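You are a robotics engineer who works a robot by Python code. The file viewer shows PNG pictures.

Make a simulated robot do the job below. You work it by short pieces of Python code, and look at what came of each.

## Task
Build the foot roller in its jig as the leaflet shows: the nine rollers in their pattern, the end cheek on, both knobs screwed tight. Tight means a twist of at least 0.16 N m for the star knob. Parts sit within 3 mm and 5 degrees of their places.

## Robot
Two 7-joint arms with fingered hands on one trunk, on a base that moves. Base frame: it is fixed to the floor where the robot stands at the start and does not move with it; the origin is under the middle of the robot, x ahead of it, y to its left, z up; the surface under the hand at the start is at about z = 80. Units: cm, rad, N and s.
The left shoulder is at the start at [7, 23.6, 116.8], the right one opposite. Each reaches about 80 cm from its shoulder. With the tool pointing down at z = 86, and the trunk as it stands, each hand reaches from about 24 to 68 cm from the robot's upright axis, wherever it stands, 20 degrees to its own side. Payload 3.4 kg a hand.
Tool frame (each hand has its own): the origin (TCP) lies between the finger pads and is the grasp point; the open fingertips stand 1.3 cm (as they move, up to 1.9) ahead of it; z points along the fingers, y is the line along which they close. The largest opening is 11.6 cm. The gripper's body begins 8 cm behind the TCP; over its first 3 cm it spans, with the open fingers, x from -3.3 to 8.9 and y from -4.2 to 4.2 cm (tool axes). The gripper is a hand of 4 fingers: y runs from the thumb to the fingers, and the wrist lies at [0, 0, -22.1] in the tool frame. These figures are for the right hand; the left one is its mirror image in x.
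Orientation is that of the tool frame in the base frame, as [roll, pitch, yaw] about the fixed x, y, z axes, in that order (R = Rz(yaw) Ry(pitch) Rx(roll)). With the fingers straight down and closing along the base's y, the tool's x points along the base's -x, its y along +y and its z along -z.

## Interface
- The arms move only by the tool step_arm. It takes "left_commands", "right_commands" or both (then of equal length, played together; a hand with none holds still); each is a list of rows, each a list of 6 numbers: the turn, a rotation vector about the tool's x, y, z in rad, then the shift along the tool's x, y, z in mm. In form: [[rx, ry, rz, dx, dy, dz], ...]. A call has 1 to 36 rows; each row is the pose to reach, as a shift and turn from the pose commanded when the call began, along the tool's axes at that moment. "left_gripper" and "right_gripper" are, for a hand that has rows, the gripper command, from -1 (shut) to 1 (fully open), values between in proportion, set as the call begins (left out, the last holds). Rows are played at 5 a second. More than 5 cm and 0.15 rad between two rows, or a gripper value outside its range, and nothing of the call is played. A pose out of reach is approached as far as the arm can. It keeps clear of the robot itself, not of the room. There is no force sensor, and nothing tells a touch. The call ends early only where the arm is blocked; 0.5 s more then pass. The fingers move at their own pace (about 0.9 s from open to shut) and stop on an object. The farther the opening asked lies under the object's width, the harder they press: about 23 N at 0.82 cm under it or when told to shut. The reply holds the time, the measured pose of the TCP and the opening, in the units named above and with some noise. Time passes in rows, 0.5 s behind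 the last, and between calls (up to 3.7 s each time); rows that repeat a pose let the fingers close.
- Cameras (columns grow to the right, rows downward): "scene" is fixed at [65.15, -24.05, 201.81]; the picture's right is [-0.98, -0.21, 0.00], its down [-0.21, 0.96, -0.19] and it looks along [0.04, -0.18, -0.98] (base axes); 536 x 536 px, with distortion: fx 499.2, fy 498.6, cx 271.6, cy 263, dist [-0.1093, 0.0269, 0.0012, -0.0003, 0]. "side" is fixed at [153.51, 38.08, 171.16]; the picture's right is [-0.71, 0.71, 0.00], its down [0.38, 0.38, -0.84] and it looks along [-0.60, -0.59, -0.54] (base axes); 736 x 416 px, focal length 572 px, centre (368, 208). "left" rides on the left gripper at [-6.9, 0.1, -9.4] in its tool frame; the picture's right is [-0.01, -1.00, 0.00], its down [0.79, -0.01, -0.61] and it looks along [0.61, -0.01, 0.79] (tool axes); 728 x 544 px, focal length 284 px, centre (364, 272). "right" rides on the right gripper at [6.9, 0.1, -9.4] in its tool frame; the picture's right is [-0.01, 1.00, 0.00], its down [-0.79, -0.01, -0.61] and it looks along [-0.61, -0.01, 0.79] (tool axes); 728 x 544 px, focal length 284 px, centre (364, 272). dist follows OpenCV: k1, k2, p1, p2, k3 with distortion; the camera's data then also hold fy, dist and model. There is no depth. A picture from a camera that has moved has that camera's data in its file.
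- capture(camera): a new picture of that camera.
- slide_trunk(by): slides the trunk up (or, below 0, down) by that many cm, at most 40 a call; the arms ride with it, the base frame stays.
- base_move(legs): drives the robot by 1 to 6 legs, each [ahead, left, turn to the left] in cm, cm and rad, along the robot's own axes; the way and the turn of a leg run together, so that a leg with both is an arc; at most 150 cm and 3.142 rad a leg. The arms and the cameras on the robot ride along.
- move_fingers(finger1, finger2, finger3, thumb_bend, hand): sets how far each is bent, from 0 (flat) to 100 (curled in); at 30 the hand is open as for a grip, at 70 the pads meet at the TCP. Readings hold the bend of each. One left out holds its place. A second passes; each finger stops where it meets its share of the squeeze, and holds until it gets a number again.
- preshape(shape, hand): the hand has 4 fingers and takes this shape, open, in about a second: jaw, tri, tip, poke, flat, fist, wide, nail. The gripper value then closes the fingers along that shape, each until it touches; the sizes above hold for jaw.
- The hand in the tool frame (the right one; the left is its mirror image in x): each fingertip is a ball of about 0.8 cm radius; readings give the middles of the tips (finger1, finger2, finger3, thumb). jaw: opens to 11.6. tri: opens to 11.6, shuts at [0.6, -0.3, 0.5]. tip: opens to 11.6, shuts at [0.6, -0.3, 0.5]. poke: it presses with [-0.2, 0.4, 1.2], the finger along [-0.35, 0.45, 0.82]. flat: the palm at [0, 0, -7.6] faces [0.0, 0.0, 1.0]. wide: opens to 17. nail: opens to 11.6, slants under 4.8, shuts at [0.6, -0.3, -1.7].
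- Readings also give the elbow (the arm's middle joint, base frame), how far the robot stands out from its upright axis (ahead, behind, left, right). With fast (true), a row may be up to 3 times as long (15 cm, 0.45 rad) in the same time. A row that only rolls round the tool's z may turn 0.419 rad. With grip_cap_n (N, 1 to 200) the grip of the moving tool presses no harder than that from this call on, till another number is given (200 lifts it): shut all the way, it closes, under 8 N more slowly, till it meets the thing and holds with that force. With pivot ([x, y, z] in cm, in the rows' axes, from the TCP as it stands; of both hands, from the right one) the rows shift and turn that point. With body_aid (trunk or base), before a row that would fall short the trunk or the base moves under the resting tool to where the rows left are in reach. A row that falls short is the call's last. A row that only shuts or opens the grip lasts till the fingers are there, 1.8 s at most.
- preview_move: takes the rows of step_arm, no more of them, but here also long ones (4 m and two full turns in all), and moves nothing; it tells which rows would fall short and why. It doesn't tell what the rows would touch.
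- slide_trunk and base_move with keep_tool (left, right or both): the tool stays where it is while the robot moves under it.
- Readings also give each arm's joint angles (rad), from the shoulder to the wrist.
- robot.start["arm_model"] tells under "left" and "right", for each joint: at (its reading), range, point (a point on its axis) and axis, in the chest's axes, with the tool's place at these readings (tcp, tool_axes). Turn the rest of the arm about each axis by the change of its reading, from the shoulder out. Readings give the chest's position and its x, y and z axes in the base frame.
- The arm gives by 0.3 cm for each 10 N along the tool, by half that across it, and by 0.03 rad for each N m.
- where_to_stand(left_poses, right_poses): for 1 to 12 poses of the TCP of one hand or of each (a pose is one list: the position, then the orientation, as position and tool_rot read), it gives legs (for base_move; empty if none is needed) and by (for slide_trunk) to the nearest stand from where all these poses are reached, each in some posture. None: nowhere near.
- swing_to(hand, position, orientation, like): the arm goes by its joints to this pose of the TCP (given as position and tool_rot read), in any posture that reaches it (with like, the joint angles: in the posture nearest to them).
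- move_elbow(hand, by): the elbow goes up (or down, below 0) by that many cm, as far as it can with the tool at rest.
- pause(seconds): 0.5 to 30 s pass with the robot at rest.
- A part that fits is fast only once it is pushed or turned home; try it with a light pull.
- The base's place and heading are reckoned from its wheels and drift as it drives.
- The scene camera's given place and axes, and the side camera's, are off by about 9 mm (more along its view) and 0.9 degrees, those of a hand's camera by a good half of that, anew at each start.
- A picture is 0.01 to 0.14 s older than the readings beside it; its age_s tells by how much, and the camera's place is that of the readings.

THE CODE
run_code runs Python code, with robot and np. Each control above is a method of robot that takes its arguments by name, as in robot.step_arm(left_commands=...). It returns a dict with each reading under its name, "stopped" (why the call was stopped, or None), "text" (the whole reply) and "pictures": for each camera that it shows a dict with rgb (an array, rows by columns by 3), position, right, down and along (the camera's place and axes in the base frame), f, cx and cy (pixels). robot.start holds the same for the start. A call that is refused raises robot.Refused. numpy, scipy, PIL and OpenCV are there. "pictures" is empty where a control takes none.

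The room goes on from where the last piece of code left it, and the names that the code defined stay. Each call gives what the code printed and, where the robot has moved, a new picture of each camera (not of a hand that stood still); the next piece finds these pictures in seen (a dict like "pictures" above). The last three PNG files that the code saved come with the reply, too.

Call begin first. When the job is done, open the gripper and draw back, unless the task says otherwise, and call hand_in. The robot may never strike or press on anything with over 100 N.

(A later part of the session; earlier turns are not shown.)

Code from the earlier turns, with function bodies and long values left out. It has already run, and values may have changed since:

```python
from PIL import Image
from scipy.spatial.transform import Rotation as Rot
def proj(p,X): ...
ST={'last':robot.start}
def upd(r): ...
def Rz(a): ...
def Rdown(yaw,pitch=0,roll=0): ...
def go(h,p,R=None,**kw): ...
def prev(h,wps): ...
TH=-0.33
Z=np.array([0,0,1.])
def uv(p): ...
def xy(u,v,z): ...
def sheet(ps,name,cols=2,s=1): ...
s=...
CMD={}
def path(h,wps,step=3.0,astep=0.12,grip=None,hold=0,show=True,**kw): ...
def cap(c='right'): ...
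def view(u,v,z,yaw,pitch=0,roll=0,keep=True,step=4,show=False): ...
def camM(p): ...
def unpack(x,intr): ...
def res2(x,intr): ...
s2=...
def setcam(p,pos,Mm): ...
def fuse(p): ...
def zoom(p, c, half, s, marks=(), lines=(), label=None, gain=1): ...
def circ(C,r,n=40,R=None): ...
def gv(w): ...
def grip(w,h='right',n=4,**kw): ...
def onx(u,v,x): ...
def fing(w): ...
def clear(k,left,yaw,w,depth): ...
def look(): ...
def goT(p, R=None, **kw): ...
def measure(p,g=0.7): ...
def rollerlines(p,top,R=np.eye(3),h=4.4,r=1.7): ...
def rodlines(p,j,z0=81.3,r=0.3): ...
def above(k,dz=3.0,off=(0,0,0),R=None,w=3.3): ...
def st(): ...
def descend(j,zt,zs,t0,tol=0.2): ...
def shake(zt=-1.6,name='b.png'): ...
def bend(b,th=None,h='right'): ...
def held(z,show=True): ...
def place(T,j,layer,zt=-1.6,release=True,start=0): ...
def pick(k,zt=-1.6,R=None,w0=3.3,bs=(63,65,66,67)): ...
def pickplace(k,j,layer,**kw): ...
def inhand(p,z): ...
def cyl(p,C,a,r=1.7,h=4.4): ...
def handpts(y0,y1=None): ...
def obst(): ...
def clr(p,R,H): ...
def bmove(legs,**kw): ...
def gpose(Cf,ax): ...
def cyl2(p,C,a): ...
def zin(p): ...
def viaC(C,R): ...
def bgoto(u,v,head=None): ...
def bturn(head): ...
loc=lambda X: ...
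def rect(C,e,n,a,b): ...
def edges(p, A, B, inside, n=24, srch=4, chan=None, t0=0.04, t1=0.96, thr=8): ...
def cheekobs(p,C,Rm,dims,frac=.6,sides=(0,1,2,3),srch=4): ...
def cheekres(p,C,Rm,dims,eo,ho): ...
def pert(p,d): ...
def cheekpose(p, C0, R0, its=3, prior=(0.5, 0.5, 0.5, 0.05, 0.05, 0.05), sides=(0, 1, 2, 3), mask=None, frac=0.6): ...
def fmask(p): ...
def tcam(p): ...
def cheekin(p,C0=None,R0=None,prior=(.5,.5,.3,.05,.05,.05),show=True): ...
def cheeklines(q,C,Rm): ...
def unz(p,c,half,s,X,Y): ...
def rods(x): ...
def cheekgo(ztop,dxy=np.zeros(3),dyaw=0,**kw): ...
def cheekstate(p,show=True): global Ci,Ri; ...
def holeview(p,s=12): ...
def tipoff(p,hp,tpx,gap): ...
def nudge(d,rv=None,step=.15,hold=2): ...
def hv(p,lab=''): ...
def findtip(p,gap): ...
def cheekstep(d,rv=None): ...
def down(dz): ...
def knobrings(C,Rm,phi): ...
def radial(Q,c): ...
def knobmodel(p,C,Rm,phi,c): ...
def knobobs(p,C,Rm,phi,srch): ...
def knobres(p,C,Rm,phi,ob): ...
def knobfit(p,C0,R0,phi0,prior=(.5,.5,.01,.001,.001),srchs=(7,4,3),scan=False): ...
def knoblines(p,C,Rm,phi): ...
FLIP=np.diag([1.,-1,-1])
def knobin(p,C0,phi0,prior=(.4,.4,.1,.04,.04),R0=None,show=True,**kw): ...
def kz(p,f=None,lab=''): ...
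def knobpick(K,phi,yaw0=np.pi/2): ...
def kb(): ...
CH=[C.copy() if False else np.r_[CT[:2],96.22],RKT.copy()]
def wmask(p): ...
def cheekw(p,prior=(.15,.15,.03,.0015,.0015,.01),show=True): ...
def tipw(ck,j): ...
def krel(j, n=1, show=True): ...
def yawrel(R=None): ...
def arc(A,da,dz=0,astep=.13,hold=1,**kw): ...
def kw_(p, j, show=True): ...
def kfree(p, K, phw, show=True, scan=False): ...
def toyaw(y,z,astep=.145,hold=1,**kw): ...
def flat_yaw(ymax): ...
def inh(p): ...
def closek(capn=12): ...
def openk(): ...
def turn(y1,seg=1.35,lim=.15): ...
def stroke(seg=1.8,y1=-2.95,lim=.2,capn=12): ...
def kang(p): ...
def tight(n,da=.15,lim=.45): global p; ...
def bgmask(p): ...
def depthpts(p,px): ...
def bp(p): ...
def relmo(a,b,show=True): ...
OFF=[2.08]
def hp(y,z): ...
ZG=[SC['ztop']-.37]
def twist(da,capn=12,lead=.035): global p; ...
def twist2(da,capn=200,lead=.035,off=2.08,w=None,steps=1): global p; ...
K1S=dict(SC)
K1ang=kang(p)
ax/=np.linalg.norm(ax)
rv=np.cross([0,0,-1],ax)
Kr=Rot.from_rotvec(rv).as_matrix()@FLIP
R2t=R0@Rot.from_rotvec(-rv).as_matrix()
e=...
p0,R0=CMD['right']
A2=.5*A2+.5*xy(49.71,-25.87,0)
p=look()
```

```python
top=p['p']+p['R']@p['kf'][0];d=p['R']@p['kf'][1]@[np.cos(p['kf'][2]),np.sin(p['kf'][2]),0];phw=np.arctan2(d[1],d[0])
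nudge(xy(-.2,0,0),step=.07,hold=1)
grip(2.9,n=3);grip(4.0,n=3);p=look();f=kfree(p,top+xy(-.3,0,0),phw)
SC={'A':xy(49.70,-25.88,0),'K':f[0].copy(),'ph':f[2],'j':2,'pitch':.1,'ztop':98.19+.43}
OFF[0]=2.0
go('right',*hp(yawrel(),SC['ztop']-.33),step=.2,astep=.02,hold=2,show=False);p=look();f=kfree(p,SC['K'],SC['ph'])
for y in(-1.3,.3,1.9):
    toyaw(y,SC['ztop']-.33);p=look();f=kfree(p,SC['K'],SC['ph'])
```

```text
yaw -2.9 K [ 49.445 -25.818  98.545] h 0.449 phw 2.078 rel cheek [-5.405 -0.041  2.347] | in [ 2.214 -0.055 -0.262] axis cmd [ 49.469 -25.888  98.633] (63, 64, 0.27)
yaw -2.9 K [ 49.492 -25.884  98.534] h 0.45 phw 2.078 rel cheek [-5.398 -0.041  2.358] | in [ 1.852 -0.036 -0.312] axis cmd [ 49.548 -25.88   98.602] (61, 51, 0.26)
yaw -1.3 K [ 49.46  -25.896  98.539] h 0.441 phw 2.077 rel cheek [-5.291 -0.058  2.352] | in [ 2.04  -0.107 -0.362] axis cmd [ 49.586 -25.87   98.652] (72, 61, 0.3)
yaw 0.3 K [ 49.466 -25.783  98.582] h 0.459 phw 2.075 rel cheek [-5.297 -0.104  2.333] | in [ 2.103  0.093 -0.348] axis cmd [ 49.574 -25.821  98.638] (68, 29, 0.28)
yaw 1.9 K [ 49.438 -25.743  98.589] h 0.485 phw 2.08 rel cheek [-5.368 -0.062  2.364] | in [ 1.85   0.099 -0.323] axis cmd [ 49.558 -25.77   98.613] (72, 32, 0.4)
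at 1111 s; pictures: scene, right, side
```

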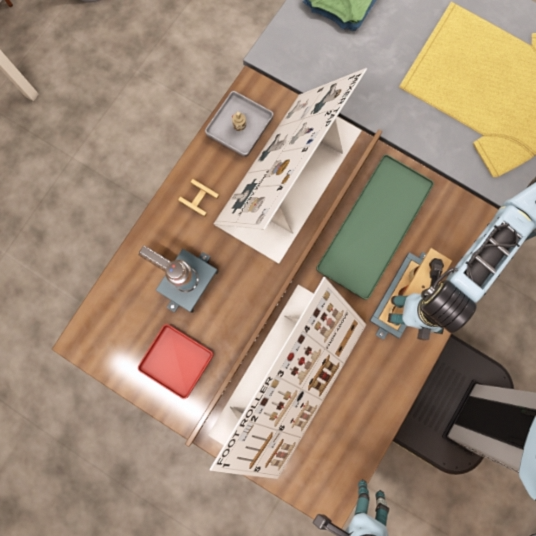

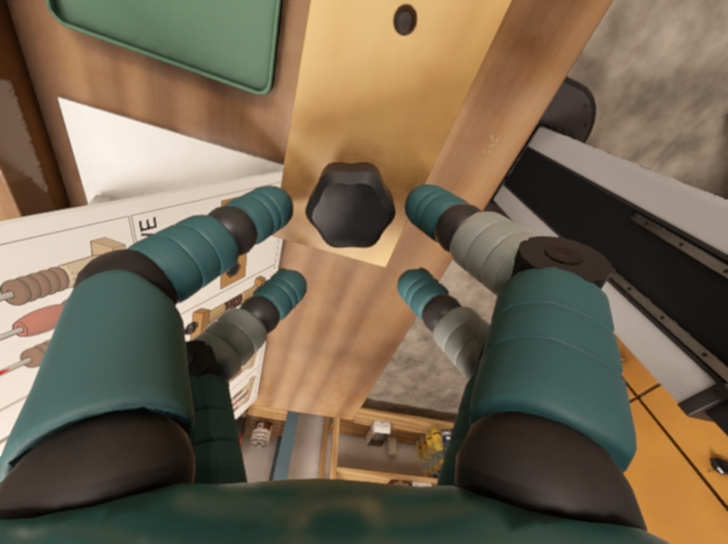

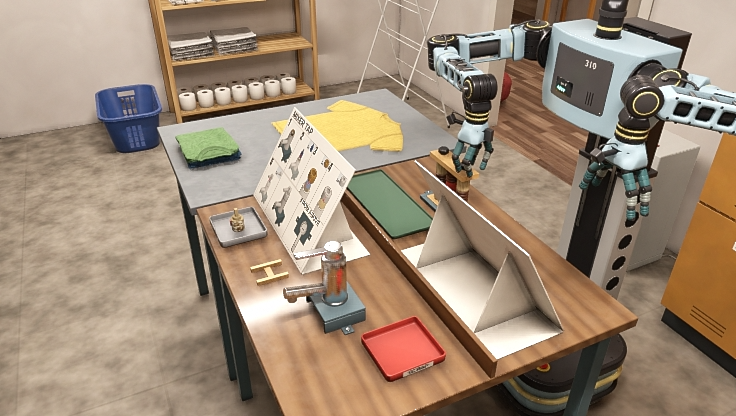

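```python
SC['A']=xy(49.56,-25.82,0);SC['K'],SC['ph']=f[0].copy(),f[2];SC['ztop']=98.6;OFF[0]=2.04
print(ST['last']['right_joint angles'],flat_yaw(2.5))
print(prev('right',[hp(y,98.3) for y in(2.5,1,-.5,-2,-2.95)])['text'])
for k in range(2):
    p,ok=stroke()
    if not ok:break
    p=openk()
Image.fromarray(kz(p)).save('a.png');print(SC['ztop'])
```

```text
[1.445, 0.464, -1.517, 1.874, 1.464, -1.604, -2.065] 2.409758892615603
right hand would fall short: row 12, 13, 14, 15, 16, 17 (row 12: joint 7 at its end (1 is at the shoulder); short by 0.3 cm and 2.251 rad; another posture of the arm reaches the last pose; with body_aid the robot looks for a place from which the rows are in reach)
right fingertips at the last pose, as now bent (base frame): [[37.9, -43.3, 97.6], [34.2, -42.8, 97.7], [34.9, -37.3, 97.7], [38.7, -37.8, 97.7]]
right hand would fall short: row 12, 13, 14, 15, 16, 17 (row 12: joint 7 at its end (1 is at the shoulder); short by 0.3 cm and 2.251 rad; another posture of the arm reaches the last pose; with body_aid the robot looks for a place from which the rows are in reach)
right fingertips at the last pose, as now bent (base frame): [[37.9, -43.3, 97.6], [34.2, -42.8, 97.7], [34.9, -37.3, 97.7], [38.7, -37.8, 97.7]]
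yaw 2.41 h 0.473 ztop 98.67 in [ 2.134  0.019 -0.376] slip -0.010 w 2.2 tips [1.9, 2.03, 0.5] [1.8, -2.03, 0.41] ck [0.1   0.037 0.093] -0.0098
yaw 0.62 h 0.460 ztop 98.59 in [ 2.178  0.035 -0.389] slip 0.028 w 2.16 tips [1.9, 2.03, 0.5] [1.83, -1.9, 0.52] ck [-0.061  0.05   0.031] -0.0077
yaw -1.16 h 0.426 ztop 98.52 in [ 2.187  0.029 -0.438] slip 0.038 w 2.06 tips [1.9, 2.03, 0.5] [1.81, -2.05, 0.5] ck [ 0.018 -0.056 -0.007] -0.0058
yaw -2.95 h -0.059 ztop 98.11 in [1.793 0.043 0.025] slip 0.049 w 2.13 tips [1.92, 2.0, 0.49] [1.96, -1.91, 0.51] ck [ 0.28  -0.054  0.072] -0.0058
yaw -2.95 K [ 49.408 -25.831  98.499] h 0.364 phw 2.01 rel cheek [-5.417 -0.043  2.249] | in [ 1.924  0.023 -0.322] axis cmd [ 49.45  -25.865  98.537] (60, 53, 0.25)
yaw 2.34 h 0.404 ztop 98.54 in [ 2.037  0.021 -0.368] slip 0.003 w 2.32 tips [1.96, 2.07, 0.54] [1.77, -2.06, 0.53] ck [0.027 0.074 0.033] -0.0066
yaw 0.58 h 0.368 ztop 98.46 in [ 2.096  0.069 -0.426] slip 0.058 w 2.28 tips [1.96, 2.07, 0.54] [1.95, -1.97, 0.38] ck [-0.004 -0.064 -0.009] -0.0088
yaw -1.19 h 0.365 ztop 98.51 in [ 2.134 -0.016 -0.403] slip 0.058 w 2.15 tips [1.9, 2.04, 0.48] [1.81, -2.01, 0.49] ck [-0.032 -0.025  0.047] -0.0067
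yaw -2.95 h 0.289 ztop 98.38 in [ 2.227  0.056 -0.408] slip 0.057 w 2.32 tips [1.92, 2.1, 0.52] [1.89, -1.98, 0.4] ck [ 0.174  0.012 -0.01 ] -0.0079
yaw -2.95 K [ 49.33  -25.762  98.329] h 0.287 phw 2.007 rel cheek [-5.415 -0.041  2.169] | in [ 1.91   0.004 -0.324] axis cmd [ 49.434 -25.849  98.455] (61, 52, 0.3)
98.43218620226733
at 1152 s; pictures: scene, right, side, a.png
```

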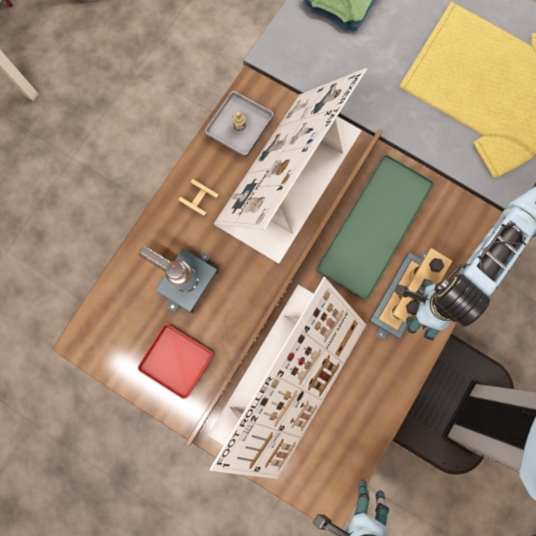

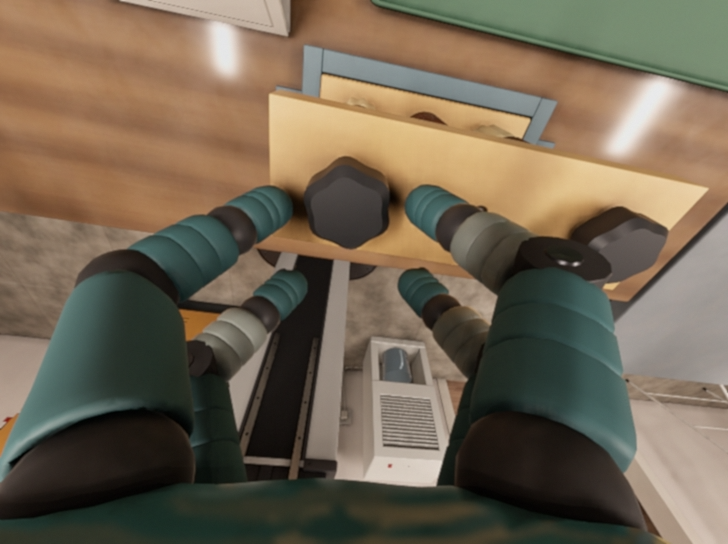

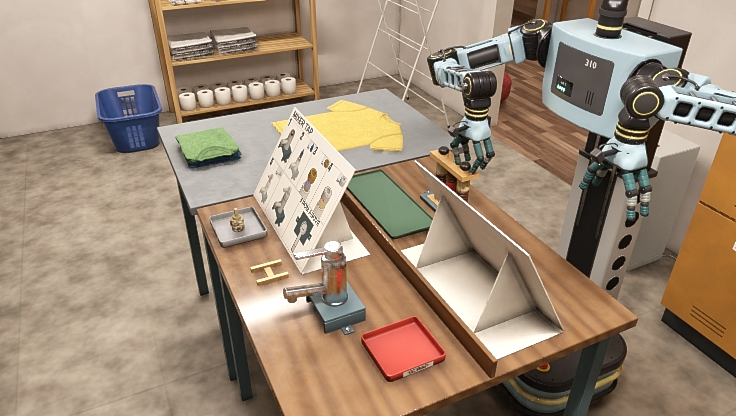

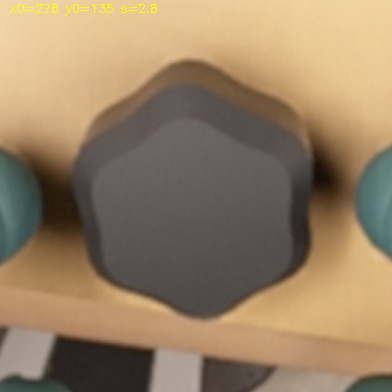

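```python
SC['A']=xy(49.50,-25.83,0)
for k in range(2):
    p,ok=stroke(seg=1.8 if k==0 else 1.1)
    if not ok:break
    p=openk()
if ok:
    p,ok=stroke(seg=.55,lim=.17)
Image.fromarray(kz(p)).save('a.png');print(SC['ztop'],ok)
```

```text
yaw 2.34 h 0.309 ztop 98.46 in [ 2.135 -0.036 -0.371] slip -0.002 w 2.37 tips [1.95, 2.03, 0.47] [1.91, -2.15, 0.44] ck [0.039 0.025 0.051] -0.0119
yaw 0.57 h 0.249 ztop 98.48 in [ 2.159  0.025 -0.438] slip 0.028 w 2.25 tips [1.95, 2.03, 0.47] [1.78, -1.97, 0.48] ck [-0.17   0.136  0.132] -0.0095
yaw -1.19 h 0.245 ztop 98.31 in [ 2.188 -0.031 -0.438] slip 0.022 w 2.19 tips [1.95, 2.03, 0.47] [1.88, -1.99, 0.46] ck [ 0.008 -0.131 -0.04 ] -0.0064
yaw -2.95 h -0.240 ztop 97.89 in [ 1.795 -0.001  0.028] slip 0.047 w 2.18 tips [1.95, 2.03, 0.47] [1.88, -1.99, 0.46] ck [ 0.184 -0.063  0.026] -0.0073
yaw -2.95 K [ 49.368 -25.849  98.292] h 0.196 phw 1.996 rel cheek [-5.41  -0.044  2.085] | in [ 1.981  0.033 -0.382] axis cmd [ 49.449 -25.874  98.43 ] (59, 52, 0.27)
yaw 2.33 h 0.239 ztop 98.32 in [ 2.102 -0.014 -0.346] slip 0.007 w 2.29 tips [1.84, 2.13, 0.48] [1.75, -2.13, 0.53] ck [ 0.118  0.008 -0.021] -0.0089
yaw 1.27 h 0.174 ztop 98.33 in [ 2.118  0.067 -0.362] slip 0.036 w 2.21 tips [1.84, 2.13, 0.48] [1.77, -2.03, 0.51] ck [-0.016 -0.052  0.056] -0.0049
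yaw 0.22 h 0.157 ztop 98.37 in [ 2.164 -0.009 -0.422] slip 0.049 w 2.2 tips [1.89, 1.97, 0.48] [1.77, -2.03, 0.51] ck [-0.041 -0.138  0.109] -0.0065
yaw -0.84 h 0.165 ztop 98.29 in [ 2.196 -0.054 -0.454] slip 0.046 w 2.28 tips [1.89, 1.97, 0.48] [1.77, -2.03, 0.51] ck [-0.162  0.046  0.027] -0.0031
yaw -1.89 h 0.132 ztop 98.31 in [ 2.197  0.025 -0.432] slip 0.043 w 2.17 tips [1.89, 1.97, 0.48] [1.85, -1.98, 0.5] ck [0.075 0.069 0.082] -0.0075
yaw -2.95 h 0.117 ztop 98.30 in [ 2.269  0.068 -0.432] slip 0.060 w 2.17 tips [1.89, 1.97, 0.48] [1.87, -1.93, 0.5] ck [ 0.27  -0.039  0.078] -0.0048
yaw -2.95 K [ 49.451 -25.801  98.318] h 0.124 phw 2.017 rel cheek [-5.401 -0.041  2.018] | in [ 1.971  0.051 -0.329] axis cmd [ 49.442 -25.894  98.293] (61, 52, 0.31)
yaw 2.35 h 0.135 ztop 98.23 in [ 2.127 -0.02  -0.393] slip 0.001 w 2.19 tips [1.86, 2.02, 0.51] [1.83, -1.99, 0.51] ck [ 0.018 -0.123 -0.006] -0.0067
yaw 1.82 h 0.145 ztop 98.24 in [ 2.113 -0.007 -0.415] slip 0.020 w 2.12 tips [1.86, 2.02, 0.51] [1.83, -1.99, 0.51] ck [ 0.104  0.009 -0.01 ] -0.0069
yaw 1.29 h 0.078 ztop 98.18 in [ 2.146  0.025 -0.382] slip 0.017 w 2.07 tips [1.92, 2.17, 0.41] [1.92, -1.99, 0.49] ck [ 0.044 -0.127  0.002] -0.0032
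yaw 0.76 h 0.095 ztop 98.28 in [ 2.201  0.022 -0.439] slip 0.033 w 2.17 tips [1.84, 2.01, 0.54] [1.76, -2.06, 0.47] ck [-0.074 -0.056  0.082] -0.0080
yaw 0.23 h 0.068 ztop 98.19 in [ 2.219 -0.002 -0.447] slip 0.040 w 2.17 tips [1.84, 2.01, 0.54] [1.76, -2.06, 0.47] ck [-0.199 -0.106  0.026] -0.0047
yaw -0.30 h 0.022 ztop 98.24 in [ 2.231 -0.012 -0.446] slip 0.045 w 2.17 tips [1.84, 2.01, 0.54] [1.76, -2.06, 0.47] ck [-0.076 -0.092  0.116] -0.0044
yaw -0.83 h 0.053 ztop 98.15 in [ 2.209 -0.05  -0.455] slip 0.048 w 2.08 tips [1.86, 1.93, 0.53] [1.76, -2.06, 0.47] ck [-0.091 -0.032 -0.003] -0.0030
yaw -1.36 h 0.073 ztop 98.18 in [ 2.214  0.047 -0.476] slip 0.100 w 2.2 tips [1.93, 1.93, 0.52] [1.76, -2.06, 0.47] ck [ 0.041 -0.009  0.003] -0.0061
yaw -1.89 h 0.090 ztop 98.22 in [ 2.072  0.032 -0.446] slip 0.507 w 2.14 tips [1.93, 1.93, 0.52] [1.88, -1.89, 0.47] ck [ 0.058 -0.037  0.028] -0.0084
slip
98.20638121590835 False
at 1229 s; pictures: scene, right, side, a.png
```

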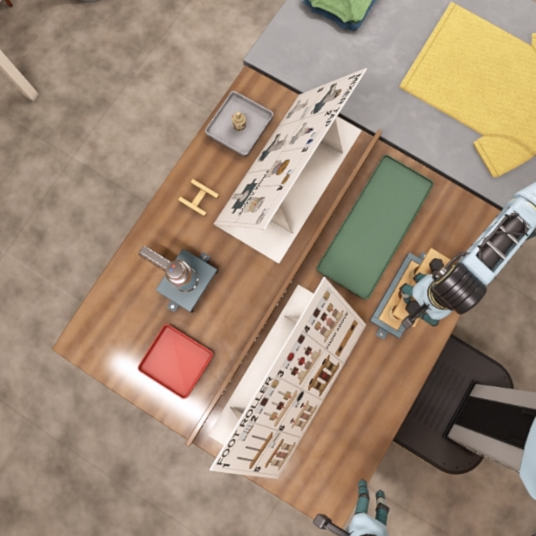

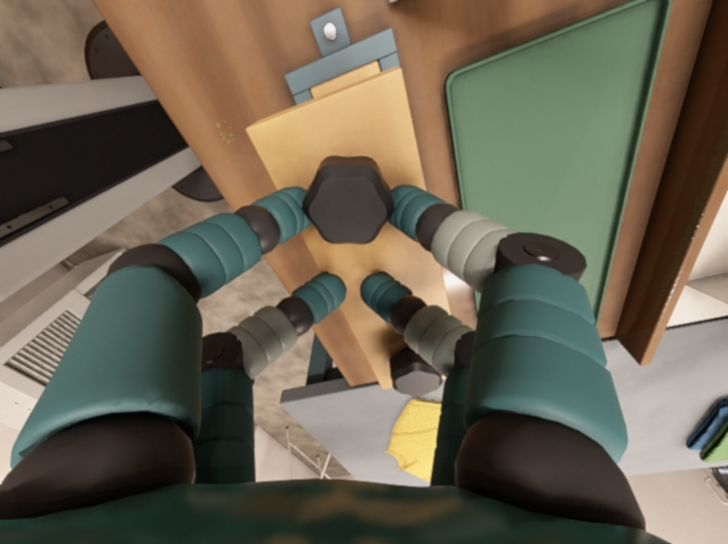

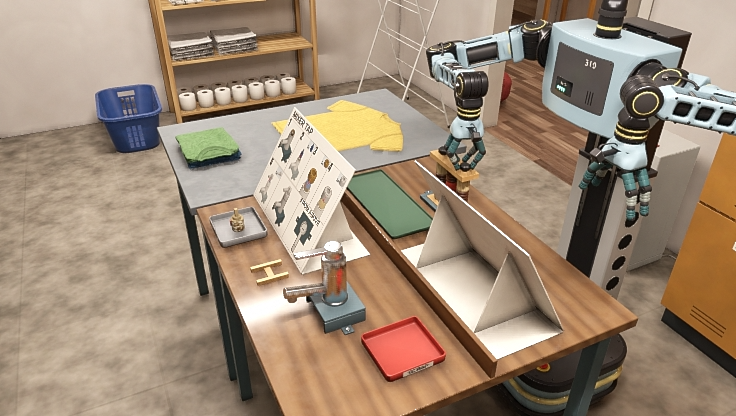

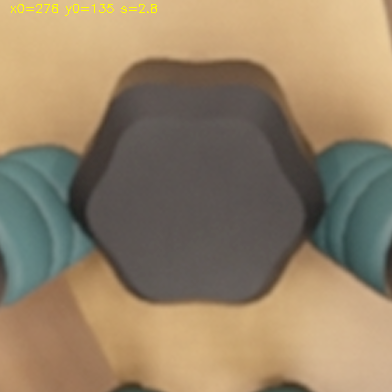

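```python
p=openk();SC['ztop']=98.2;ZG[0]=SC['ztop']-.37;SC['A']=xy(49.52,-25.84,0)
toyaw(flat_yaw(.7),ZG[0]+.05)
OFF[0]=0;go('right',*hp(yawrel(),ZG[0]),step=.7,hold=3,show=False)
p=look();f=kfree(p,SC['K'],SC['ph']);SC['K'],SC['ph']=f[0].copy(),f[2]
e=p['R']@p['kt'];print(uv(e));SC['A']=SC['A']+e*[.6,.6,0]
ims=twist2(.3,off=0,lead=.03);sheet(ims,'a.png',3)
```

```text
yaw -1.89 K [ 49.417 -25.791  98.254] h 0.052 phw -2.754 rel cheek [-5.44  -0.06   1.934] | in [ 1.989  0.033 -0.379] axis cmd [ 49.516 -25.889  98.277] (72, 45, 0.39)
yaw -0.33 K [ 49.567 -25.842  98.151] h 0.021 phw -2.755 rel cheek [-5.421 -0.063  1.902] | in [-0.089  0.03  -0.424] axis cmd [ 49.614 -25.841  98.254] (61, 35, 0.28)
[0.093 0.001 0.424]
in tool [-0.037 -0.008 -0.435]
1241.1 0.56 [[1.94, 0.48, 0.08], [-1.89, 0.49, 0.08], [-1.86, -0.62, 0.33], [1.88, -0.61, 0.2]] [72.0, 72.0, 71.0, 69.0]
closing:  moved (tool axes) [0.02  0.    0.067] rot(uvz) mrad [-1.44  0.59  0.16] 107640 0.0029
1242.4 0.02 [[1.89, 0.57, 0.38], [-1.88, 0.48, 0.41], [-1.91, -0.53, 0.36], [1.88, -0.52, 0.2]] [71.0, 71.0, 71.0, 72.0]
release:  moved (tool axes) [-0.074  0.029  0.016] rot(uvz) mrad [ 0.81 -0.07 -4.12] 111539 0.0035
yaw -0.66 K [ 49.571 -25.977  98.206] h -0.426 phw -3.062 rel cheek [-5.379  0.256  1.454] | in [-0.061 -0.034 -0.464] axis cmd [ 49.603 -25.904  98.294] (58, 47, 0.31)
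q7 back -0.002 knob advanced 0.303 of 0.32999999999999996  twist est 0.137 cheek yaw [-0.0081, -0.0095, -0.0127, -0.0122]
at 1245 s; pictures: scene, right, side, a.png
```

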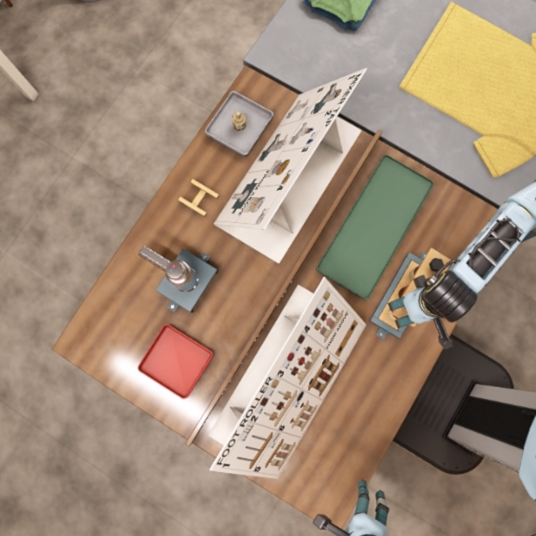

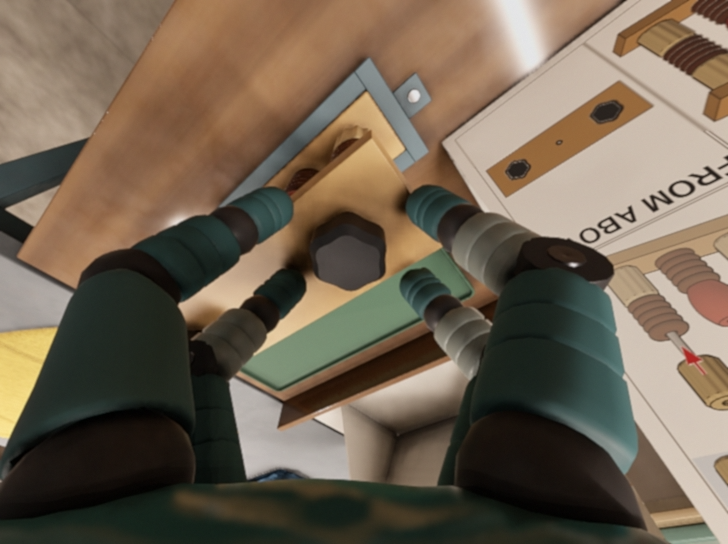

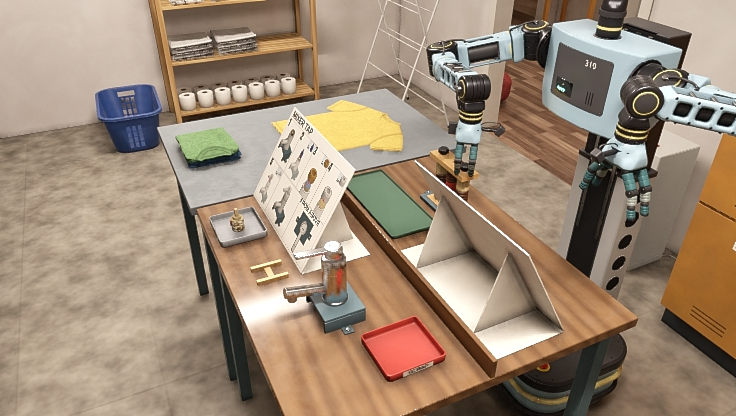

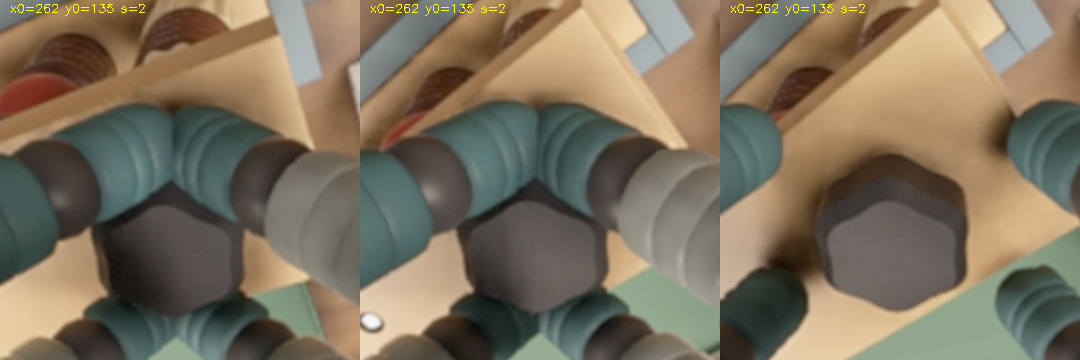

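```python
ims=twist2(.28,off=0,lead=.03);ims+=twist2(.25,off=0,lead=.03);sheet(ims,'a.png',3)
```

```text
in tool [-0.094  0.016 -0.453]
1250.3 0.66 [[1.91, 0.56, 0.13], [-1.82, 0.45, 0.21], [-1.91, -0.65, 0.25], [1.97, -0.48, 0.22]] [72.0, 72.0, 72.0, 69.0]
closing:  moved (tool axes) [0.024 0.036 0.134] rot(uvz) mrad [-2.35  0.03  2.65] 109977 0.0046
1251.7 0.0 [[1.77, 0.63, 0.47], [-1.98, 0.69, 0.37], [-1.85, -0.67, 0.47], [1.89, -0.78, 0.38]] [70.0, 70.0, 70.0, 71.0]
release:  moved (tool axes) [-0.036 -0.061  0.081] rot(uvz) mrad [-1.31 -1.09 -5.75] 105105 0.0029
yaw -0.95 K [ 49.385 -25.806  98.228] h 0.12 phw -3.314 rel cheek [-5.447 -0.099  1.999] | in [-0.076  0.081 -0.446] axis cmd [ 49.686 -25.854  98.276] (72, 48, 0.26)
q7 back 0.002 knob advanced 0.255 of 0.31000000000000005  twist est 0.192 cheek yaw [-0.0124, -0.0074, -0.0135, -0.0071]
in tool [-0.101  0.029 -0.432]
1260.1 0.39 [[1.88, 0.63, 0.25], [-1.88, 0.47, 0.16], [-1.96, -0.58, 0.23], [1.99, -0.42, 0.17]] [71.0, 72.0, 72.0, 75.0]
closing:  moved (tool axes) [-0.002 -0.01   0.199] rot(uvz) mrad [-1.3   1.28  0.76] 105380 0.0035
1261.6 0.01 [[1.94, 0.83, 0.55], [-1.92, 0.84, 0.48], [-1.97, -0.57, 0.5], [1.91, -0.48, 0.5]] [70.0, 70.0, 71.0, 70.0]
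release:  moved (tool axes) [-0.032  0.006  0.2  ] rot(uvz) mrad [-1.47  0.59 -9.2 ] 110035 0.0034
yaw -1.17 K [ 49.464 -25.913  98.147] h 0.063 phw -3.518 rel cheek [-5.44  -0.071  1.95 ] | in [-0.007 -0.027 -0.436] axis cmd [ 49.554 -25.857  98.266] (72, 48, 0.28)
q7 back 0.003 knob advanced 0.204 of 0.28  twist est 0.307 cheek yaw [-0.0102, -0.0151, -0.0129, -0.0073]
at 1264 s; pictures: scene, right, side, a.png
```

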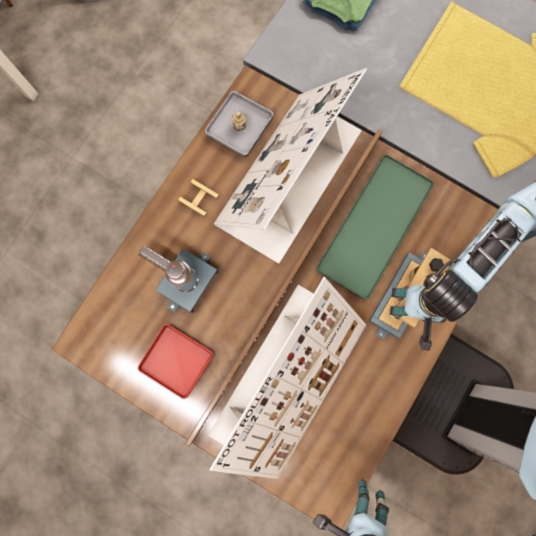

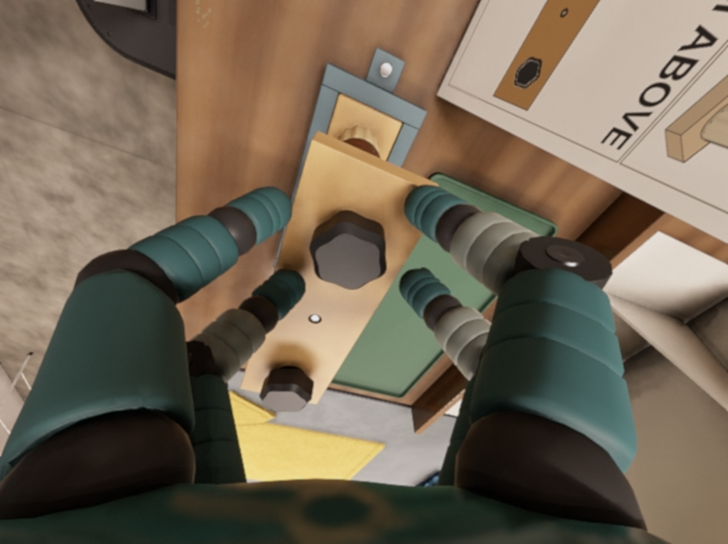

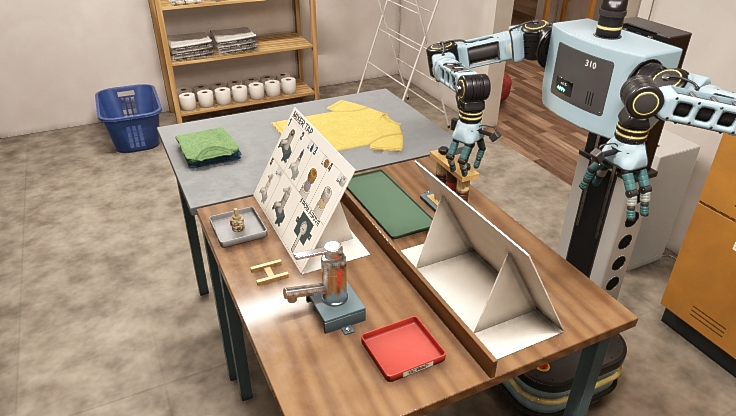

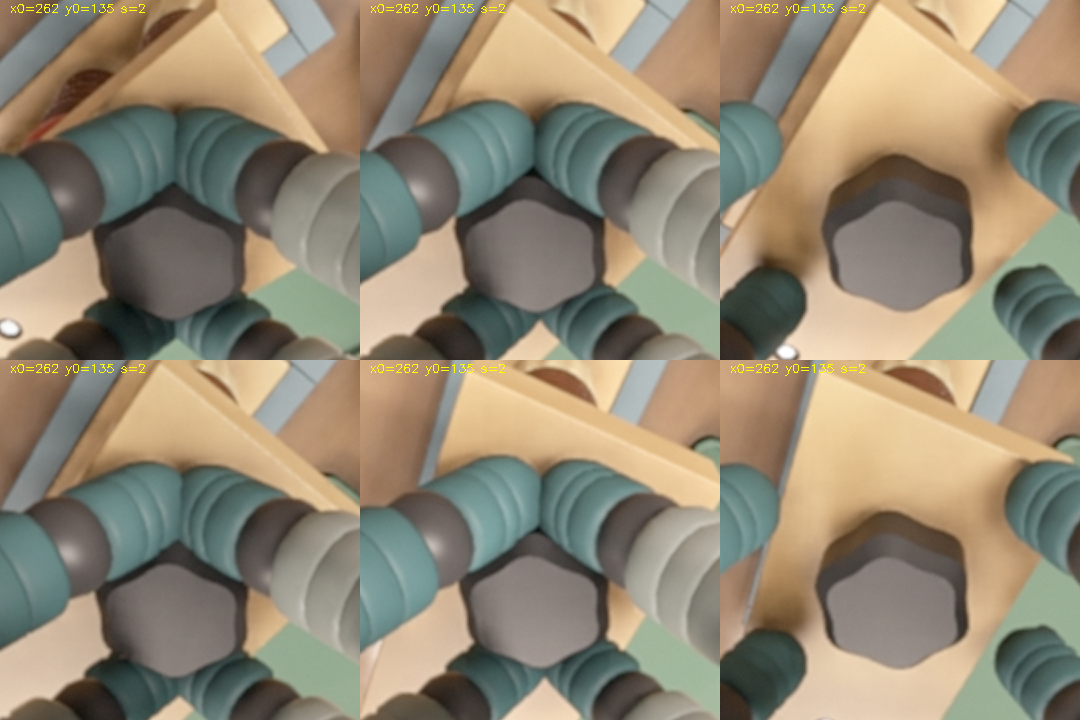

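```python
ims=twist2(.14,off=0,lead=.03)
K2S=dict(SC);K2ang=kang(p)
nudge(Z*4,step=1.5,hold=0)
SC=dict(K1S);SC['A']=xy(49.66,-36.72,0)
y=flat_yaw(-.2);print(y)
go('right',*hp(y,ZG[0]+4),step=2,hold=0,show=False);go('right',*hp(y,ZG[0]+1.5),step=1,hold=2,show=False)
p=look();f=kfree(p,SC['K'],SC['ph']);print('knob 1 angle change',f[2]-Rot.from_matrix(p['ck'][1]@CH[1].T).as_rotvec()[2]-K1ang)
sheet(ims,'a.png',3)
```

```text
in tool [-0.061 -0.043 -0.45 ]
1270.0 0.88 [[1.86, 0.29, 0.3], [-1.91, 0.32, 0.19], [-1.91, -0.68, 0.3], [1.95, -0.85, 0.08]] [73.0, 73.0, 71.0, 66.0]
closing:  moved (tool axes) [0.002 0.044 0.126] rot(uvz) mrad [-4.21 -1.78  0.81] 109782 0.0034
1271.0 0.84 [[1.97, 0.14, 0.27], [-1.88, 0.4, 0.21], [-1.93, -0.64, 0.33], [1.95, -0.85, 0.08]] [73.0, 72.0, 71.0, 66.0]
release:  moved (tool axes) [-0.053  0.033 -0.146] rot(uvz) mrad [-0.91  2.51 -6.82] 109011 0.0036
yaw -1.26 K [ 49.432 -25.849  98.128] h 0.086 phw -3.668 rel cheek [-5.446 -0.063  2.003] | in [-0.057 -0.016 -0.411] axis cmd [ 49.577 -25.899  98.241] (72, 47, 0.35)
q7 back 0.004 knob advanced 0.151 of 0.17  twist est 0.227 cheek yaw [-0.0097, -0.0069, -0.0125, -0.0088]
-0.6739244895130141
yaw -0.67 K [ 49.551 -36.737  98.136] h 0.037 phw -2.053 rel cheek [5.41  0.042 1.915] | in [0.045 0.081 1.121] axis cmd [ 49.676 -36.629  98.209] (72, 49, 0.24)
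knob 1 angle change -0.004916409835951985
at 1277 s; pictures: scene, right, side, a.png
```

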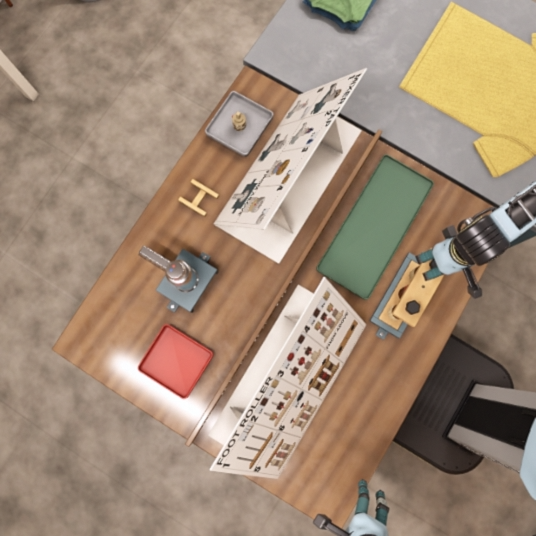

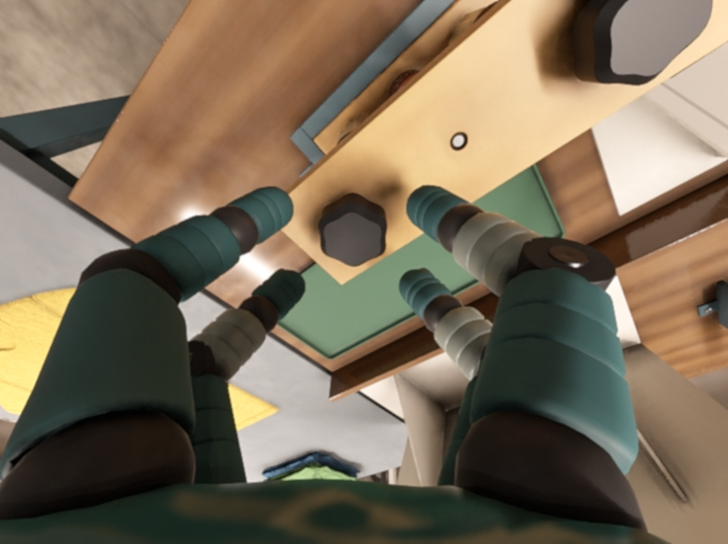

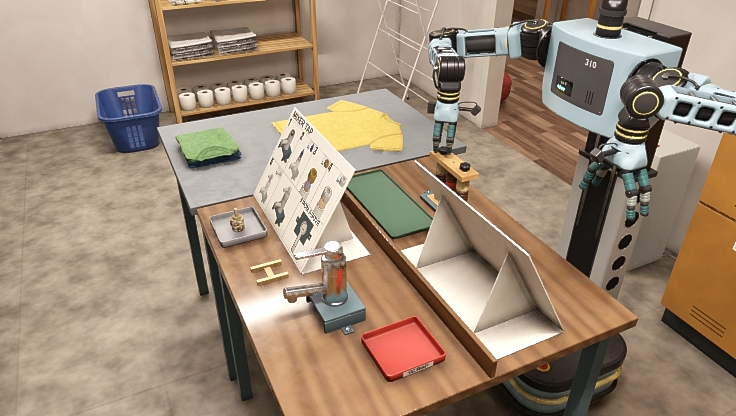

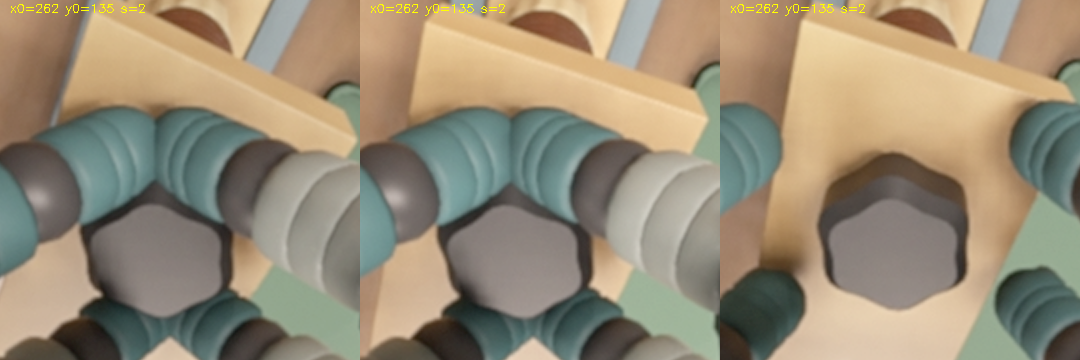

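```python
SC['K'],SC['ph']=f[0].copy(),f[2];SC['A']=xy(49.68,-36.68,0)
go('right',*hp(yawrel(),ZG[0]),step=.5,hold=1,show=False)
ims=twist2(.14,off=0,lead=.03);sheet(ims,'a.png',3)
```

```text
in tool [-0.002  0.047 -0.443]
1283.8 0.63 [[1.86, 0.57, 0.21], [-1.86, 0.54, 0.22], [-1.91, -0.5, 0.31], [1.84, -0.51, 0.09]] [71.0, 72.0, 72.0, 78.0]
closing:  moved (tool axes) [0.013 0.044 0.108] rot(uvz) mrad [-0.76 -0.45  1.97] 75873 0.0031
1284.9 0.57 [[1.91, 0.49, 0.2], [-1.86, 0.54, 0.22], [-1.91, -0.44, 0.22], [1.95, -0.53, 0.23]] [72.0, 71.0, 72.0, 69.0]
release:  moved (tool axes) [ 0.009 -0.03  -0.058] rot(uvz) mrad [ 1.17  0.64 -8.5 ] 79649 0.0035
yaw -0.85 K [ 49.59  -36.721  98.201] h 0.091 phw -2.146 rel cheek [5.369 0.03  1.971] | in [-0.036 -0.072 -0.471] axis cmd [ 49.65  -36.754  98.301] (70, 48, 0.34)
q7 back 0.007 knob advanced 0.092 of 0.17  twist est 0.283 cheek yaw [-0.0109, -0.0084, -0.0101, -0.0118]
at 1288 s; pictures: scene, right, side, a.png
```

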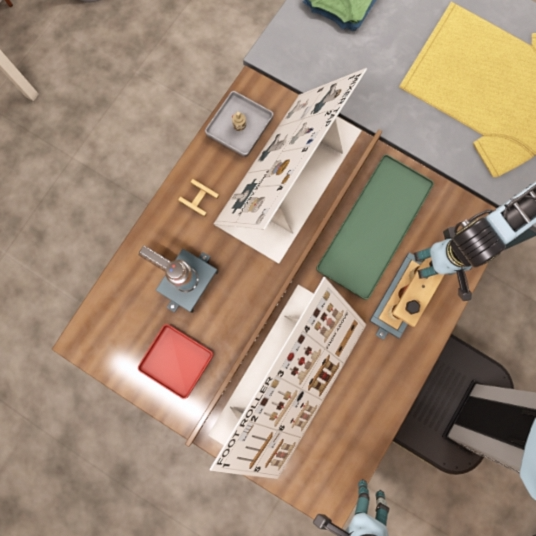

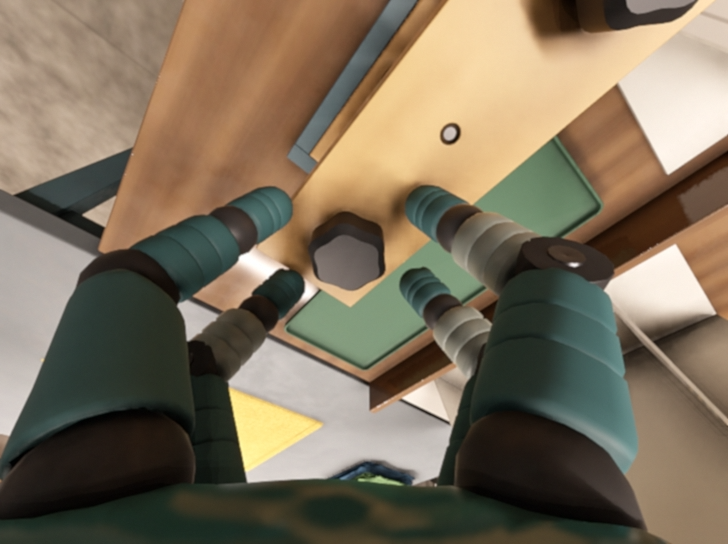

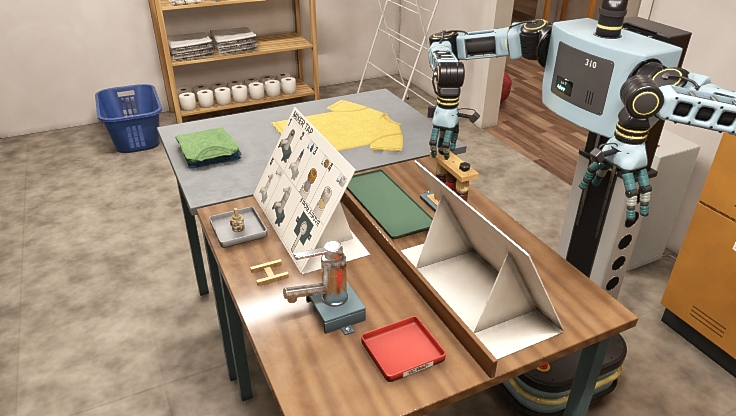

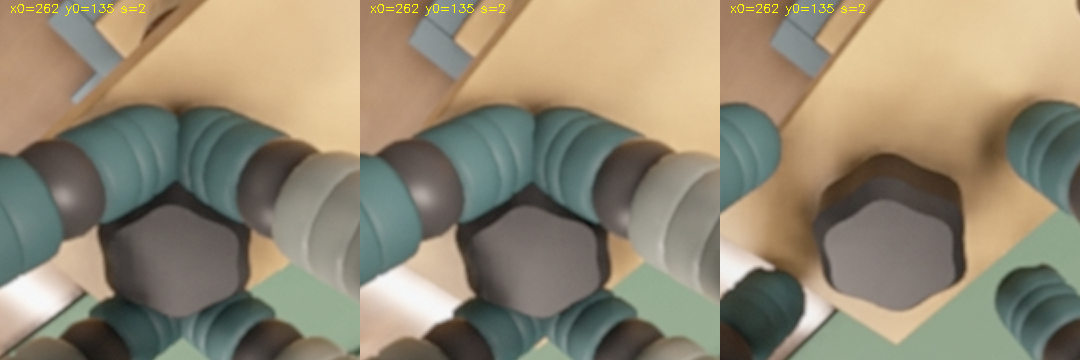

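```python
nudge(Z*6,step=1.5,hold=0)
R0_=Rdown(TH)
goT(xy(45,-33,105),R0_,step=2,hold=0)
wp=[(xy(37.5,-31.2,104),R0_),(xy(37.5,-31.2,96),R0_)]
r=prev('right',wp)
goT(*wp[0],step=2,hold=0,grip=1.0);goT(*wp[1],step=2,hold=3)
p=look()
c=proj(p,xy(49.5,-31.2,90))[0]
Image.fromarray(zoom(p,c,(170,135),3.4,gain=1.25)).save('a.png')
```

```text
every row is in reach
right fingertips at the last pose, as now bent (base frame): [[24.3, -38.5, 95.4], [27.9, -39.6, 95.4], [26.1, -45.0, 95.4], [22.5, -43.8, 95.4]]
at 1294 s; pictures: scene, right, side, a.png
```

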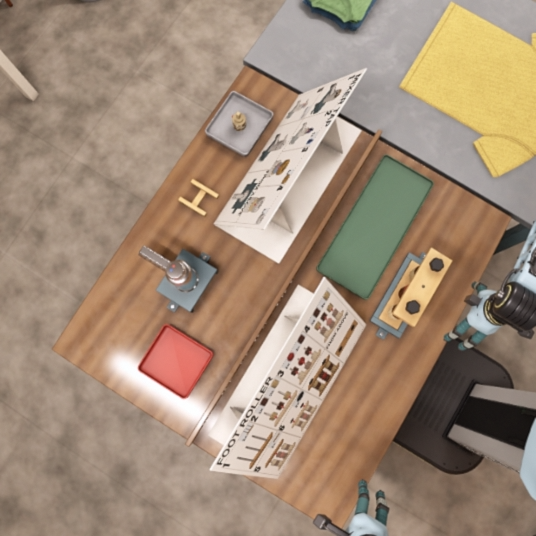

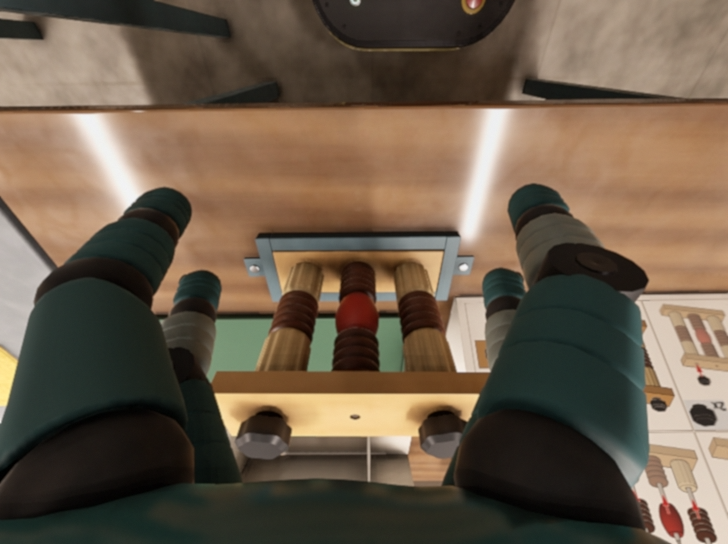

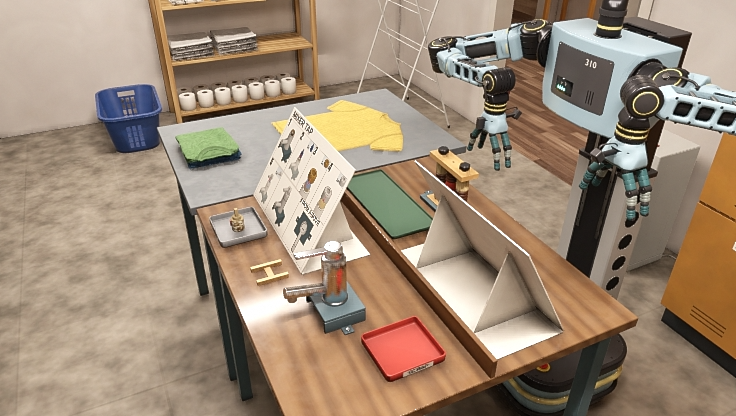

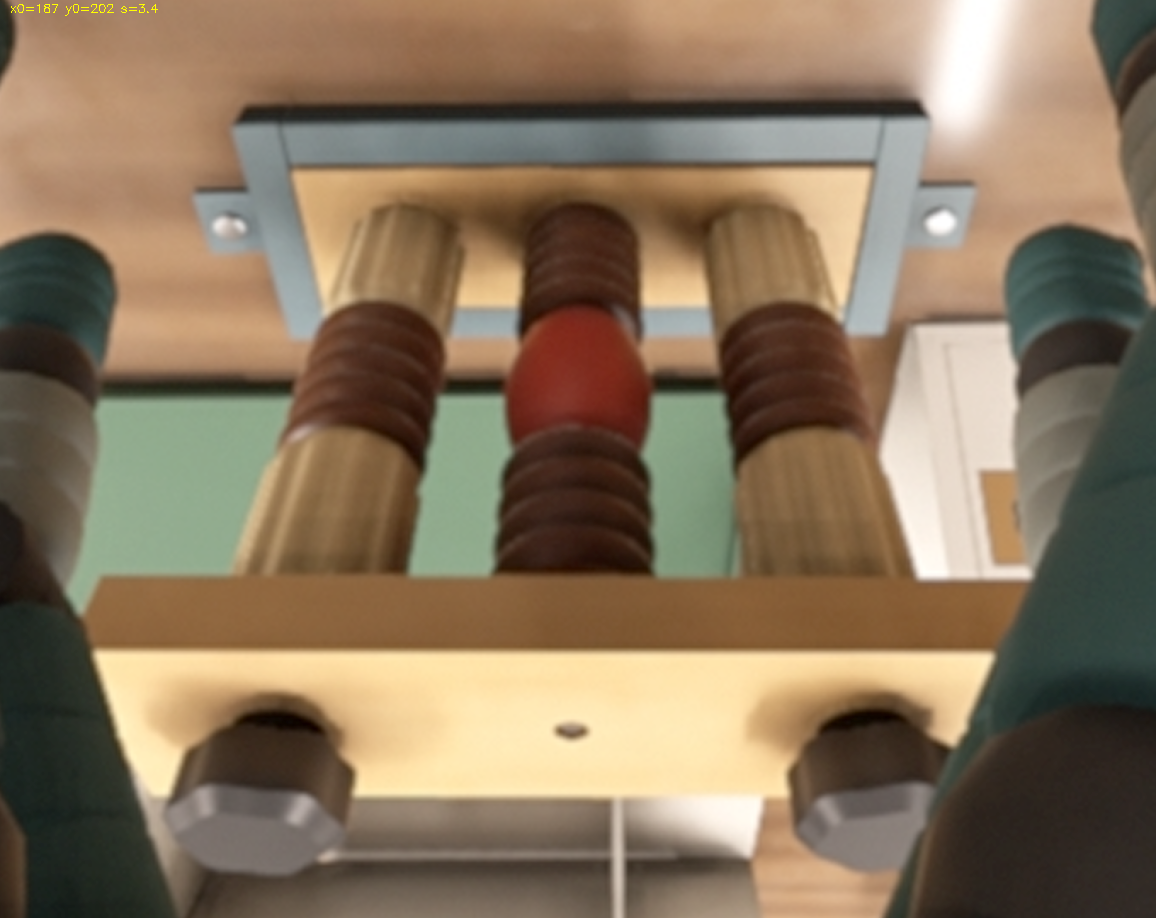

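```python
goT(xy(37.5,-34,106),R0_,step=2.5,hold=0);goT(xy(37,-48,109),R0_,step=2.5,hold=1)
upd(robot.pause(seconds=2))
s=cap('scene');s2=cap('side')
Image.fromarray(np.hstack([zoom(s,(410,290),70,4),zoom(s2,(450,180),70,4)])).save('a.png')
print(ST['last']['right_grip_width'],ST['last']['left_grip_width'],uv(ST['last']['right_position']))
```

```text
clock: 1296.4
left_position: [44.71, 1.61, 108.98]
left_tool_rot: [-3.138, 0.005, 2.812]
left_grip_width: 11.57
left_shape: jaw
left_bend: [30.0, 30.0, 30.0, 30.0]
left_fingertips: [[-1.91, 6.54, 0.55], [1.87, 6.53, 0.55], [1.78, -6.59, 0.49], [-1.87, -6.62, 0.56]]
left_joint angles: [0.948, 1.703, -0.682, 2.253, -1.34, 1.721, -0.965]
left_elbow: [24.2, 23.98, 125.76]
right_position: [23.07, -48.61, 107.01]
right_tool_rot: [3.138, -0.005, 2.816]
right_grip_width: 11.51
right_shape: jaw
right_bend: [30.0, 30.0, 30.0, 31.0]
right_fingertips: [[1.82, 6.58, 0.51], [-1.85, 6.62, 0.56], [-1.88, -6.64, 0.49], [1.88, -6.6, 0.4]]
right_joint angles: [1.389, 1.11, -1.119, 2.512, 1.763, -1.805, -0.171]
right_elbow: [6.17, -73.33, 121.43]
right hand out of reach, approached as far as the arm can: row 3 (row 3: joint 4 at its end (1 is at the shoulder); short by 2.5 cm and 0.0 rad)
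right joints allow a turn about the tool's z of: [3.142, -2.793]
trunk travel left (down, up): [-73.7, 20.3]
robot x, y, heading: [1.59, -22.15, -0.333]
stands out: [42.8, 26.3, 57.8, 53.5]
chest position: [1.62, -21.9, 123.0]
chest axes: [[0.9457, -0.3252, -0.002], [0.3252, 0.9457, -0.0008], [0.0021, 0.0001, 1.0]]
Traceback (most recent call last):
  File "code140", line 1, in <module>
    goT(xy(37.5,-34,106),R0_,step=2.5,hold=0);goT(xy(37,-48,109),R0_,step=2.5,hold=1)
                                              ~~~^^^^^^^^^^^^^^^^^^^^^^^^^^^^^^^^^^^^
  File "code25", line 8, in goT
    return go('right',np.array(p)-BIAS[0],Rot.from_rotvec(-BIAS[1]).as_matrix()@R,show=False,**kw)
  File "code4", line 38, in go
    def go(h,p,R=None,**kw): return path(h,[(p,R)],**kw)
                                    ~~~~^^^^^^^^^^^^^^^^
  File "code19", line 13, in path
    print(r['text']); sync(h); raise RuntimeError('stopped')
                               ^^^^^^^^^^^^^^^^^^^^^^^^^^^^^
RuntimeError: stopped
at 1296 s; pictures: scene, right, side
```

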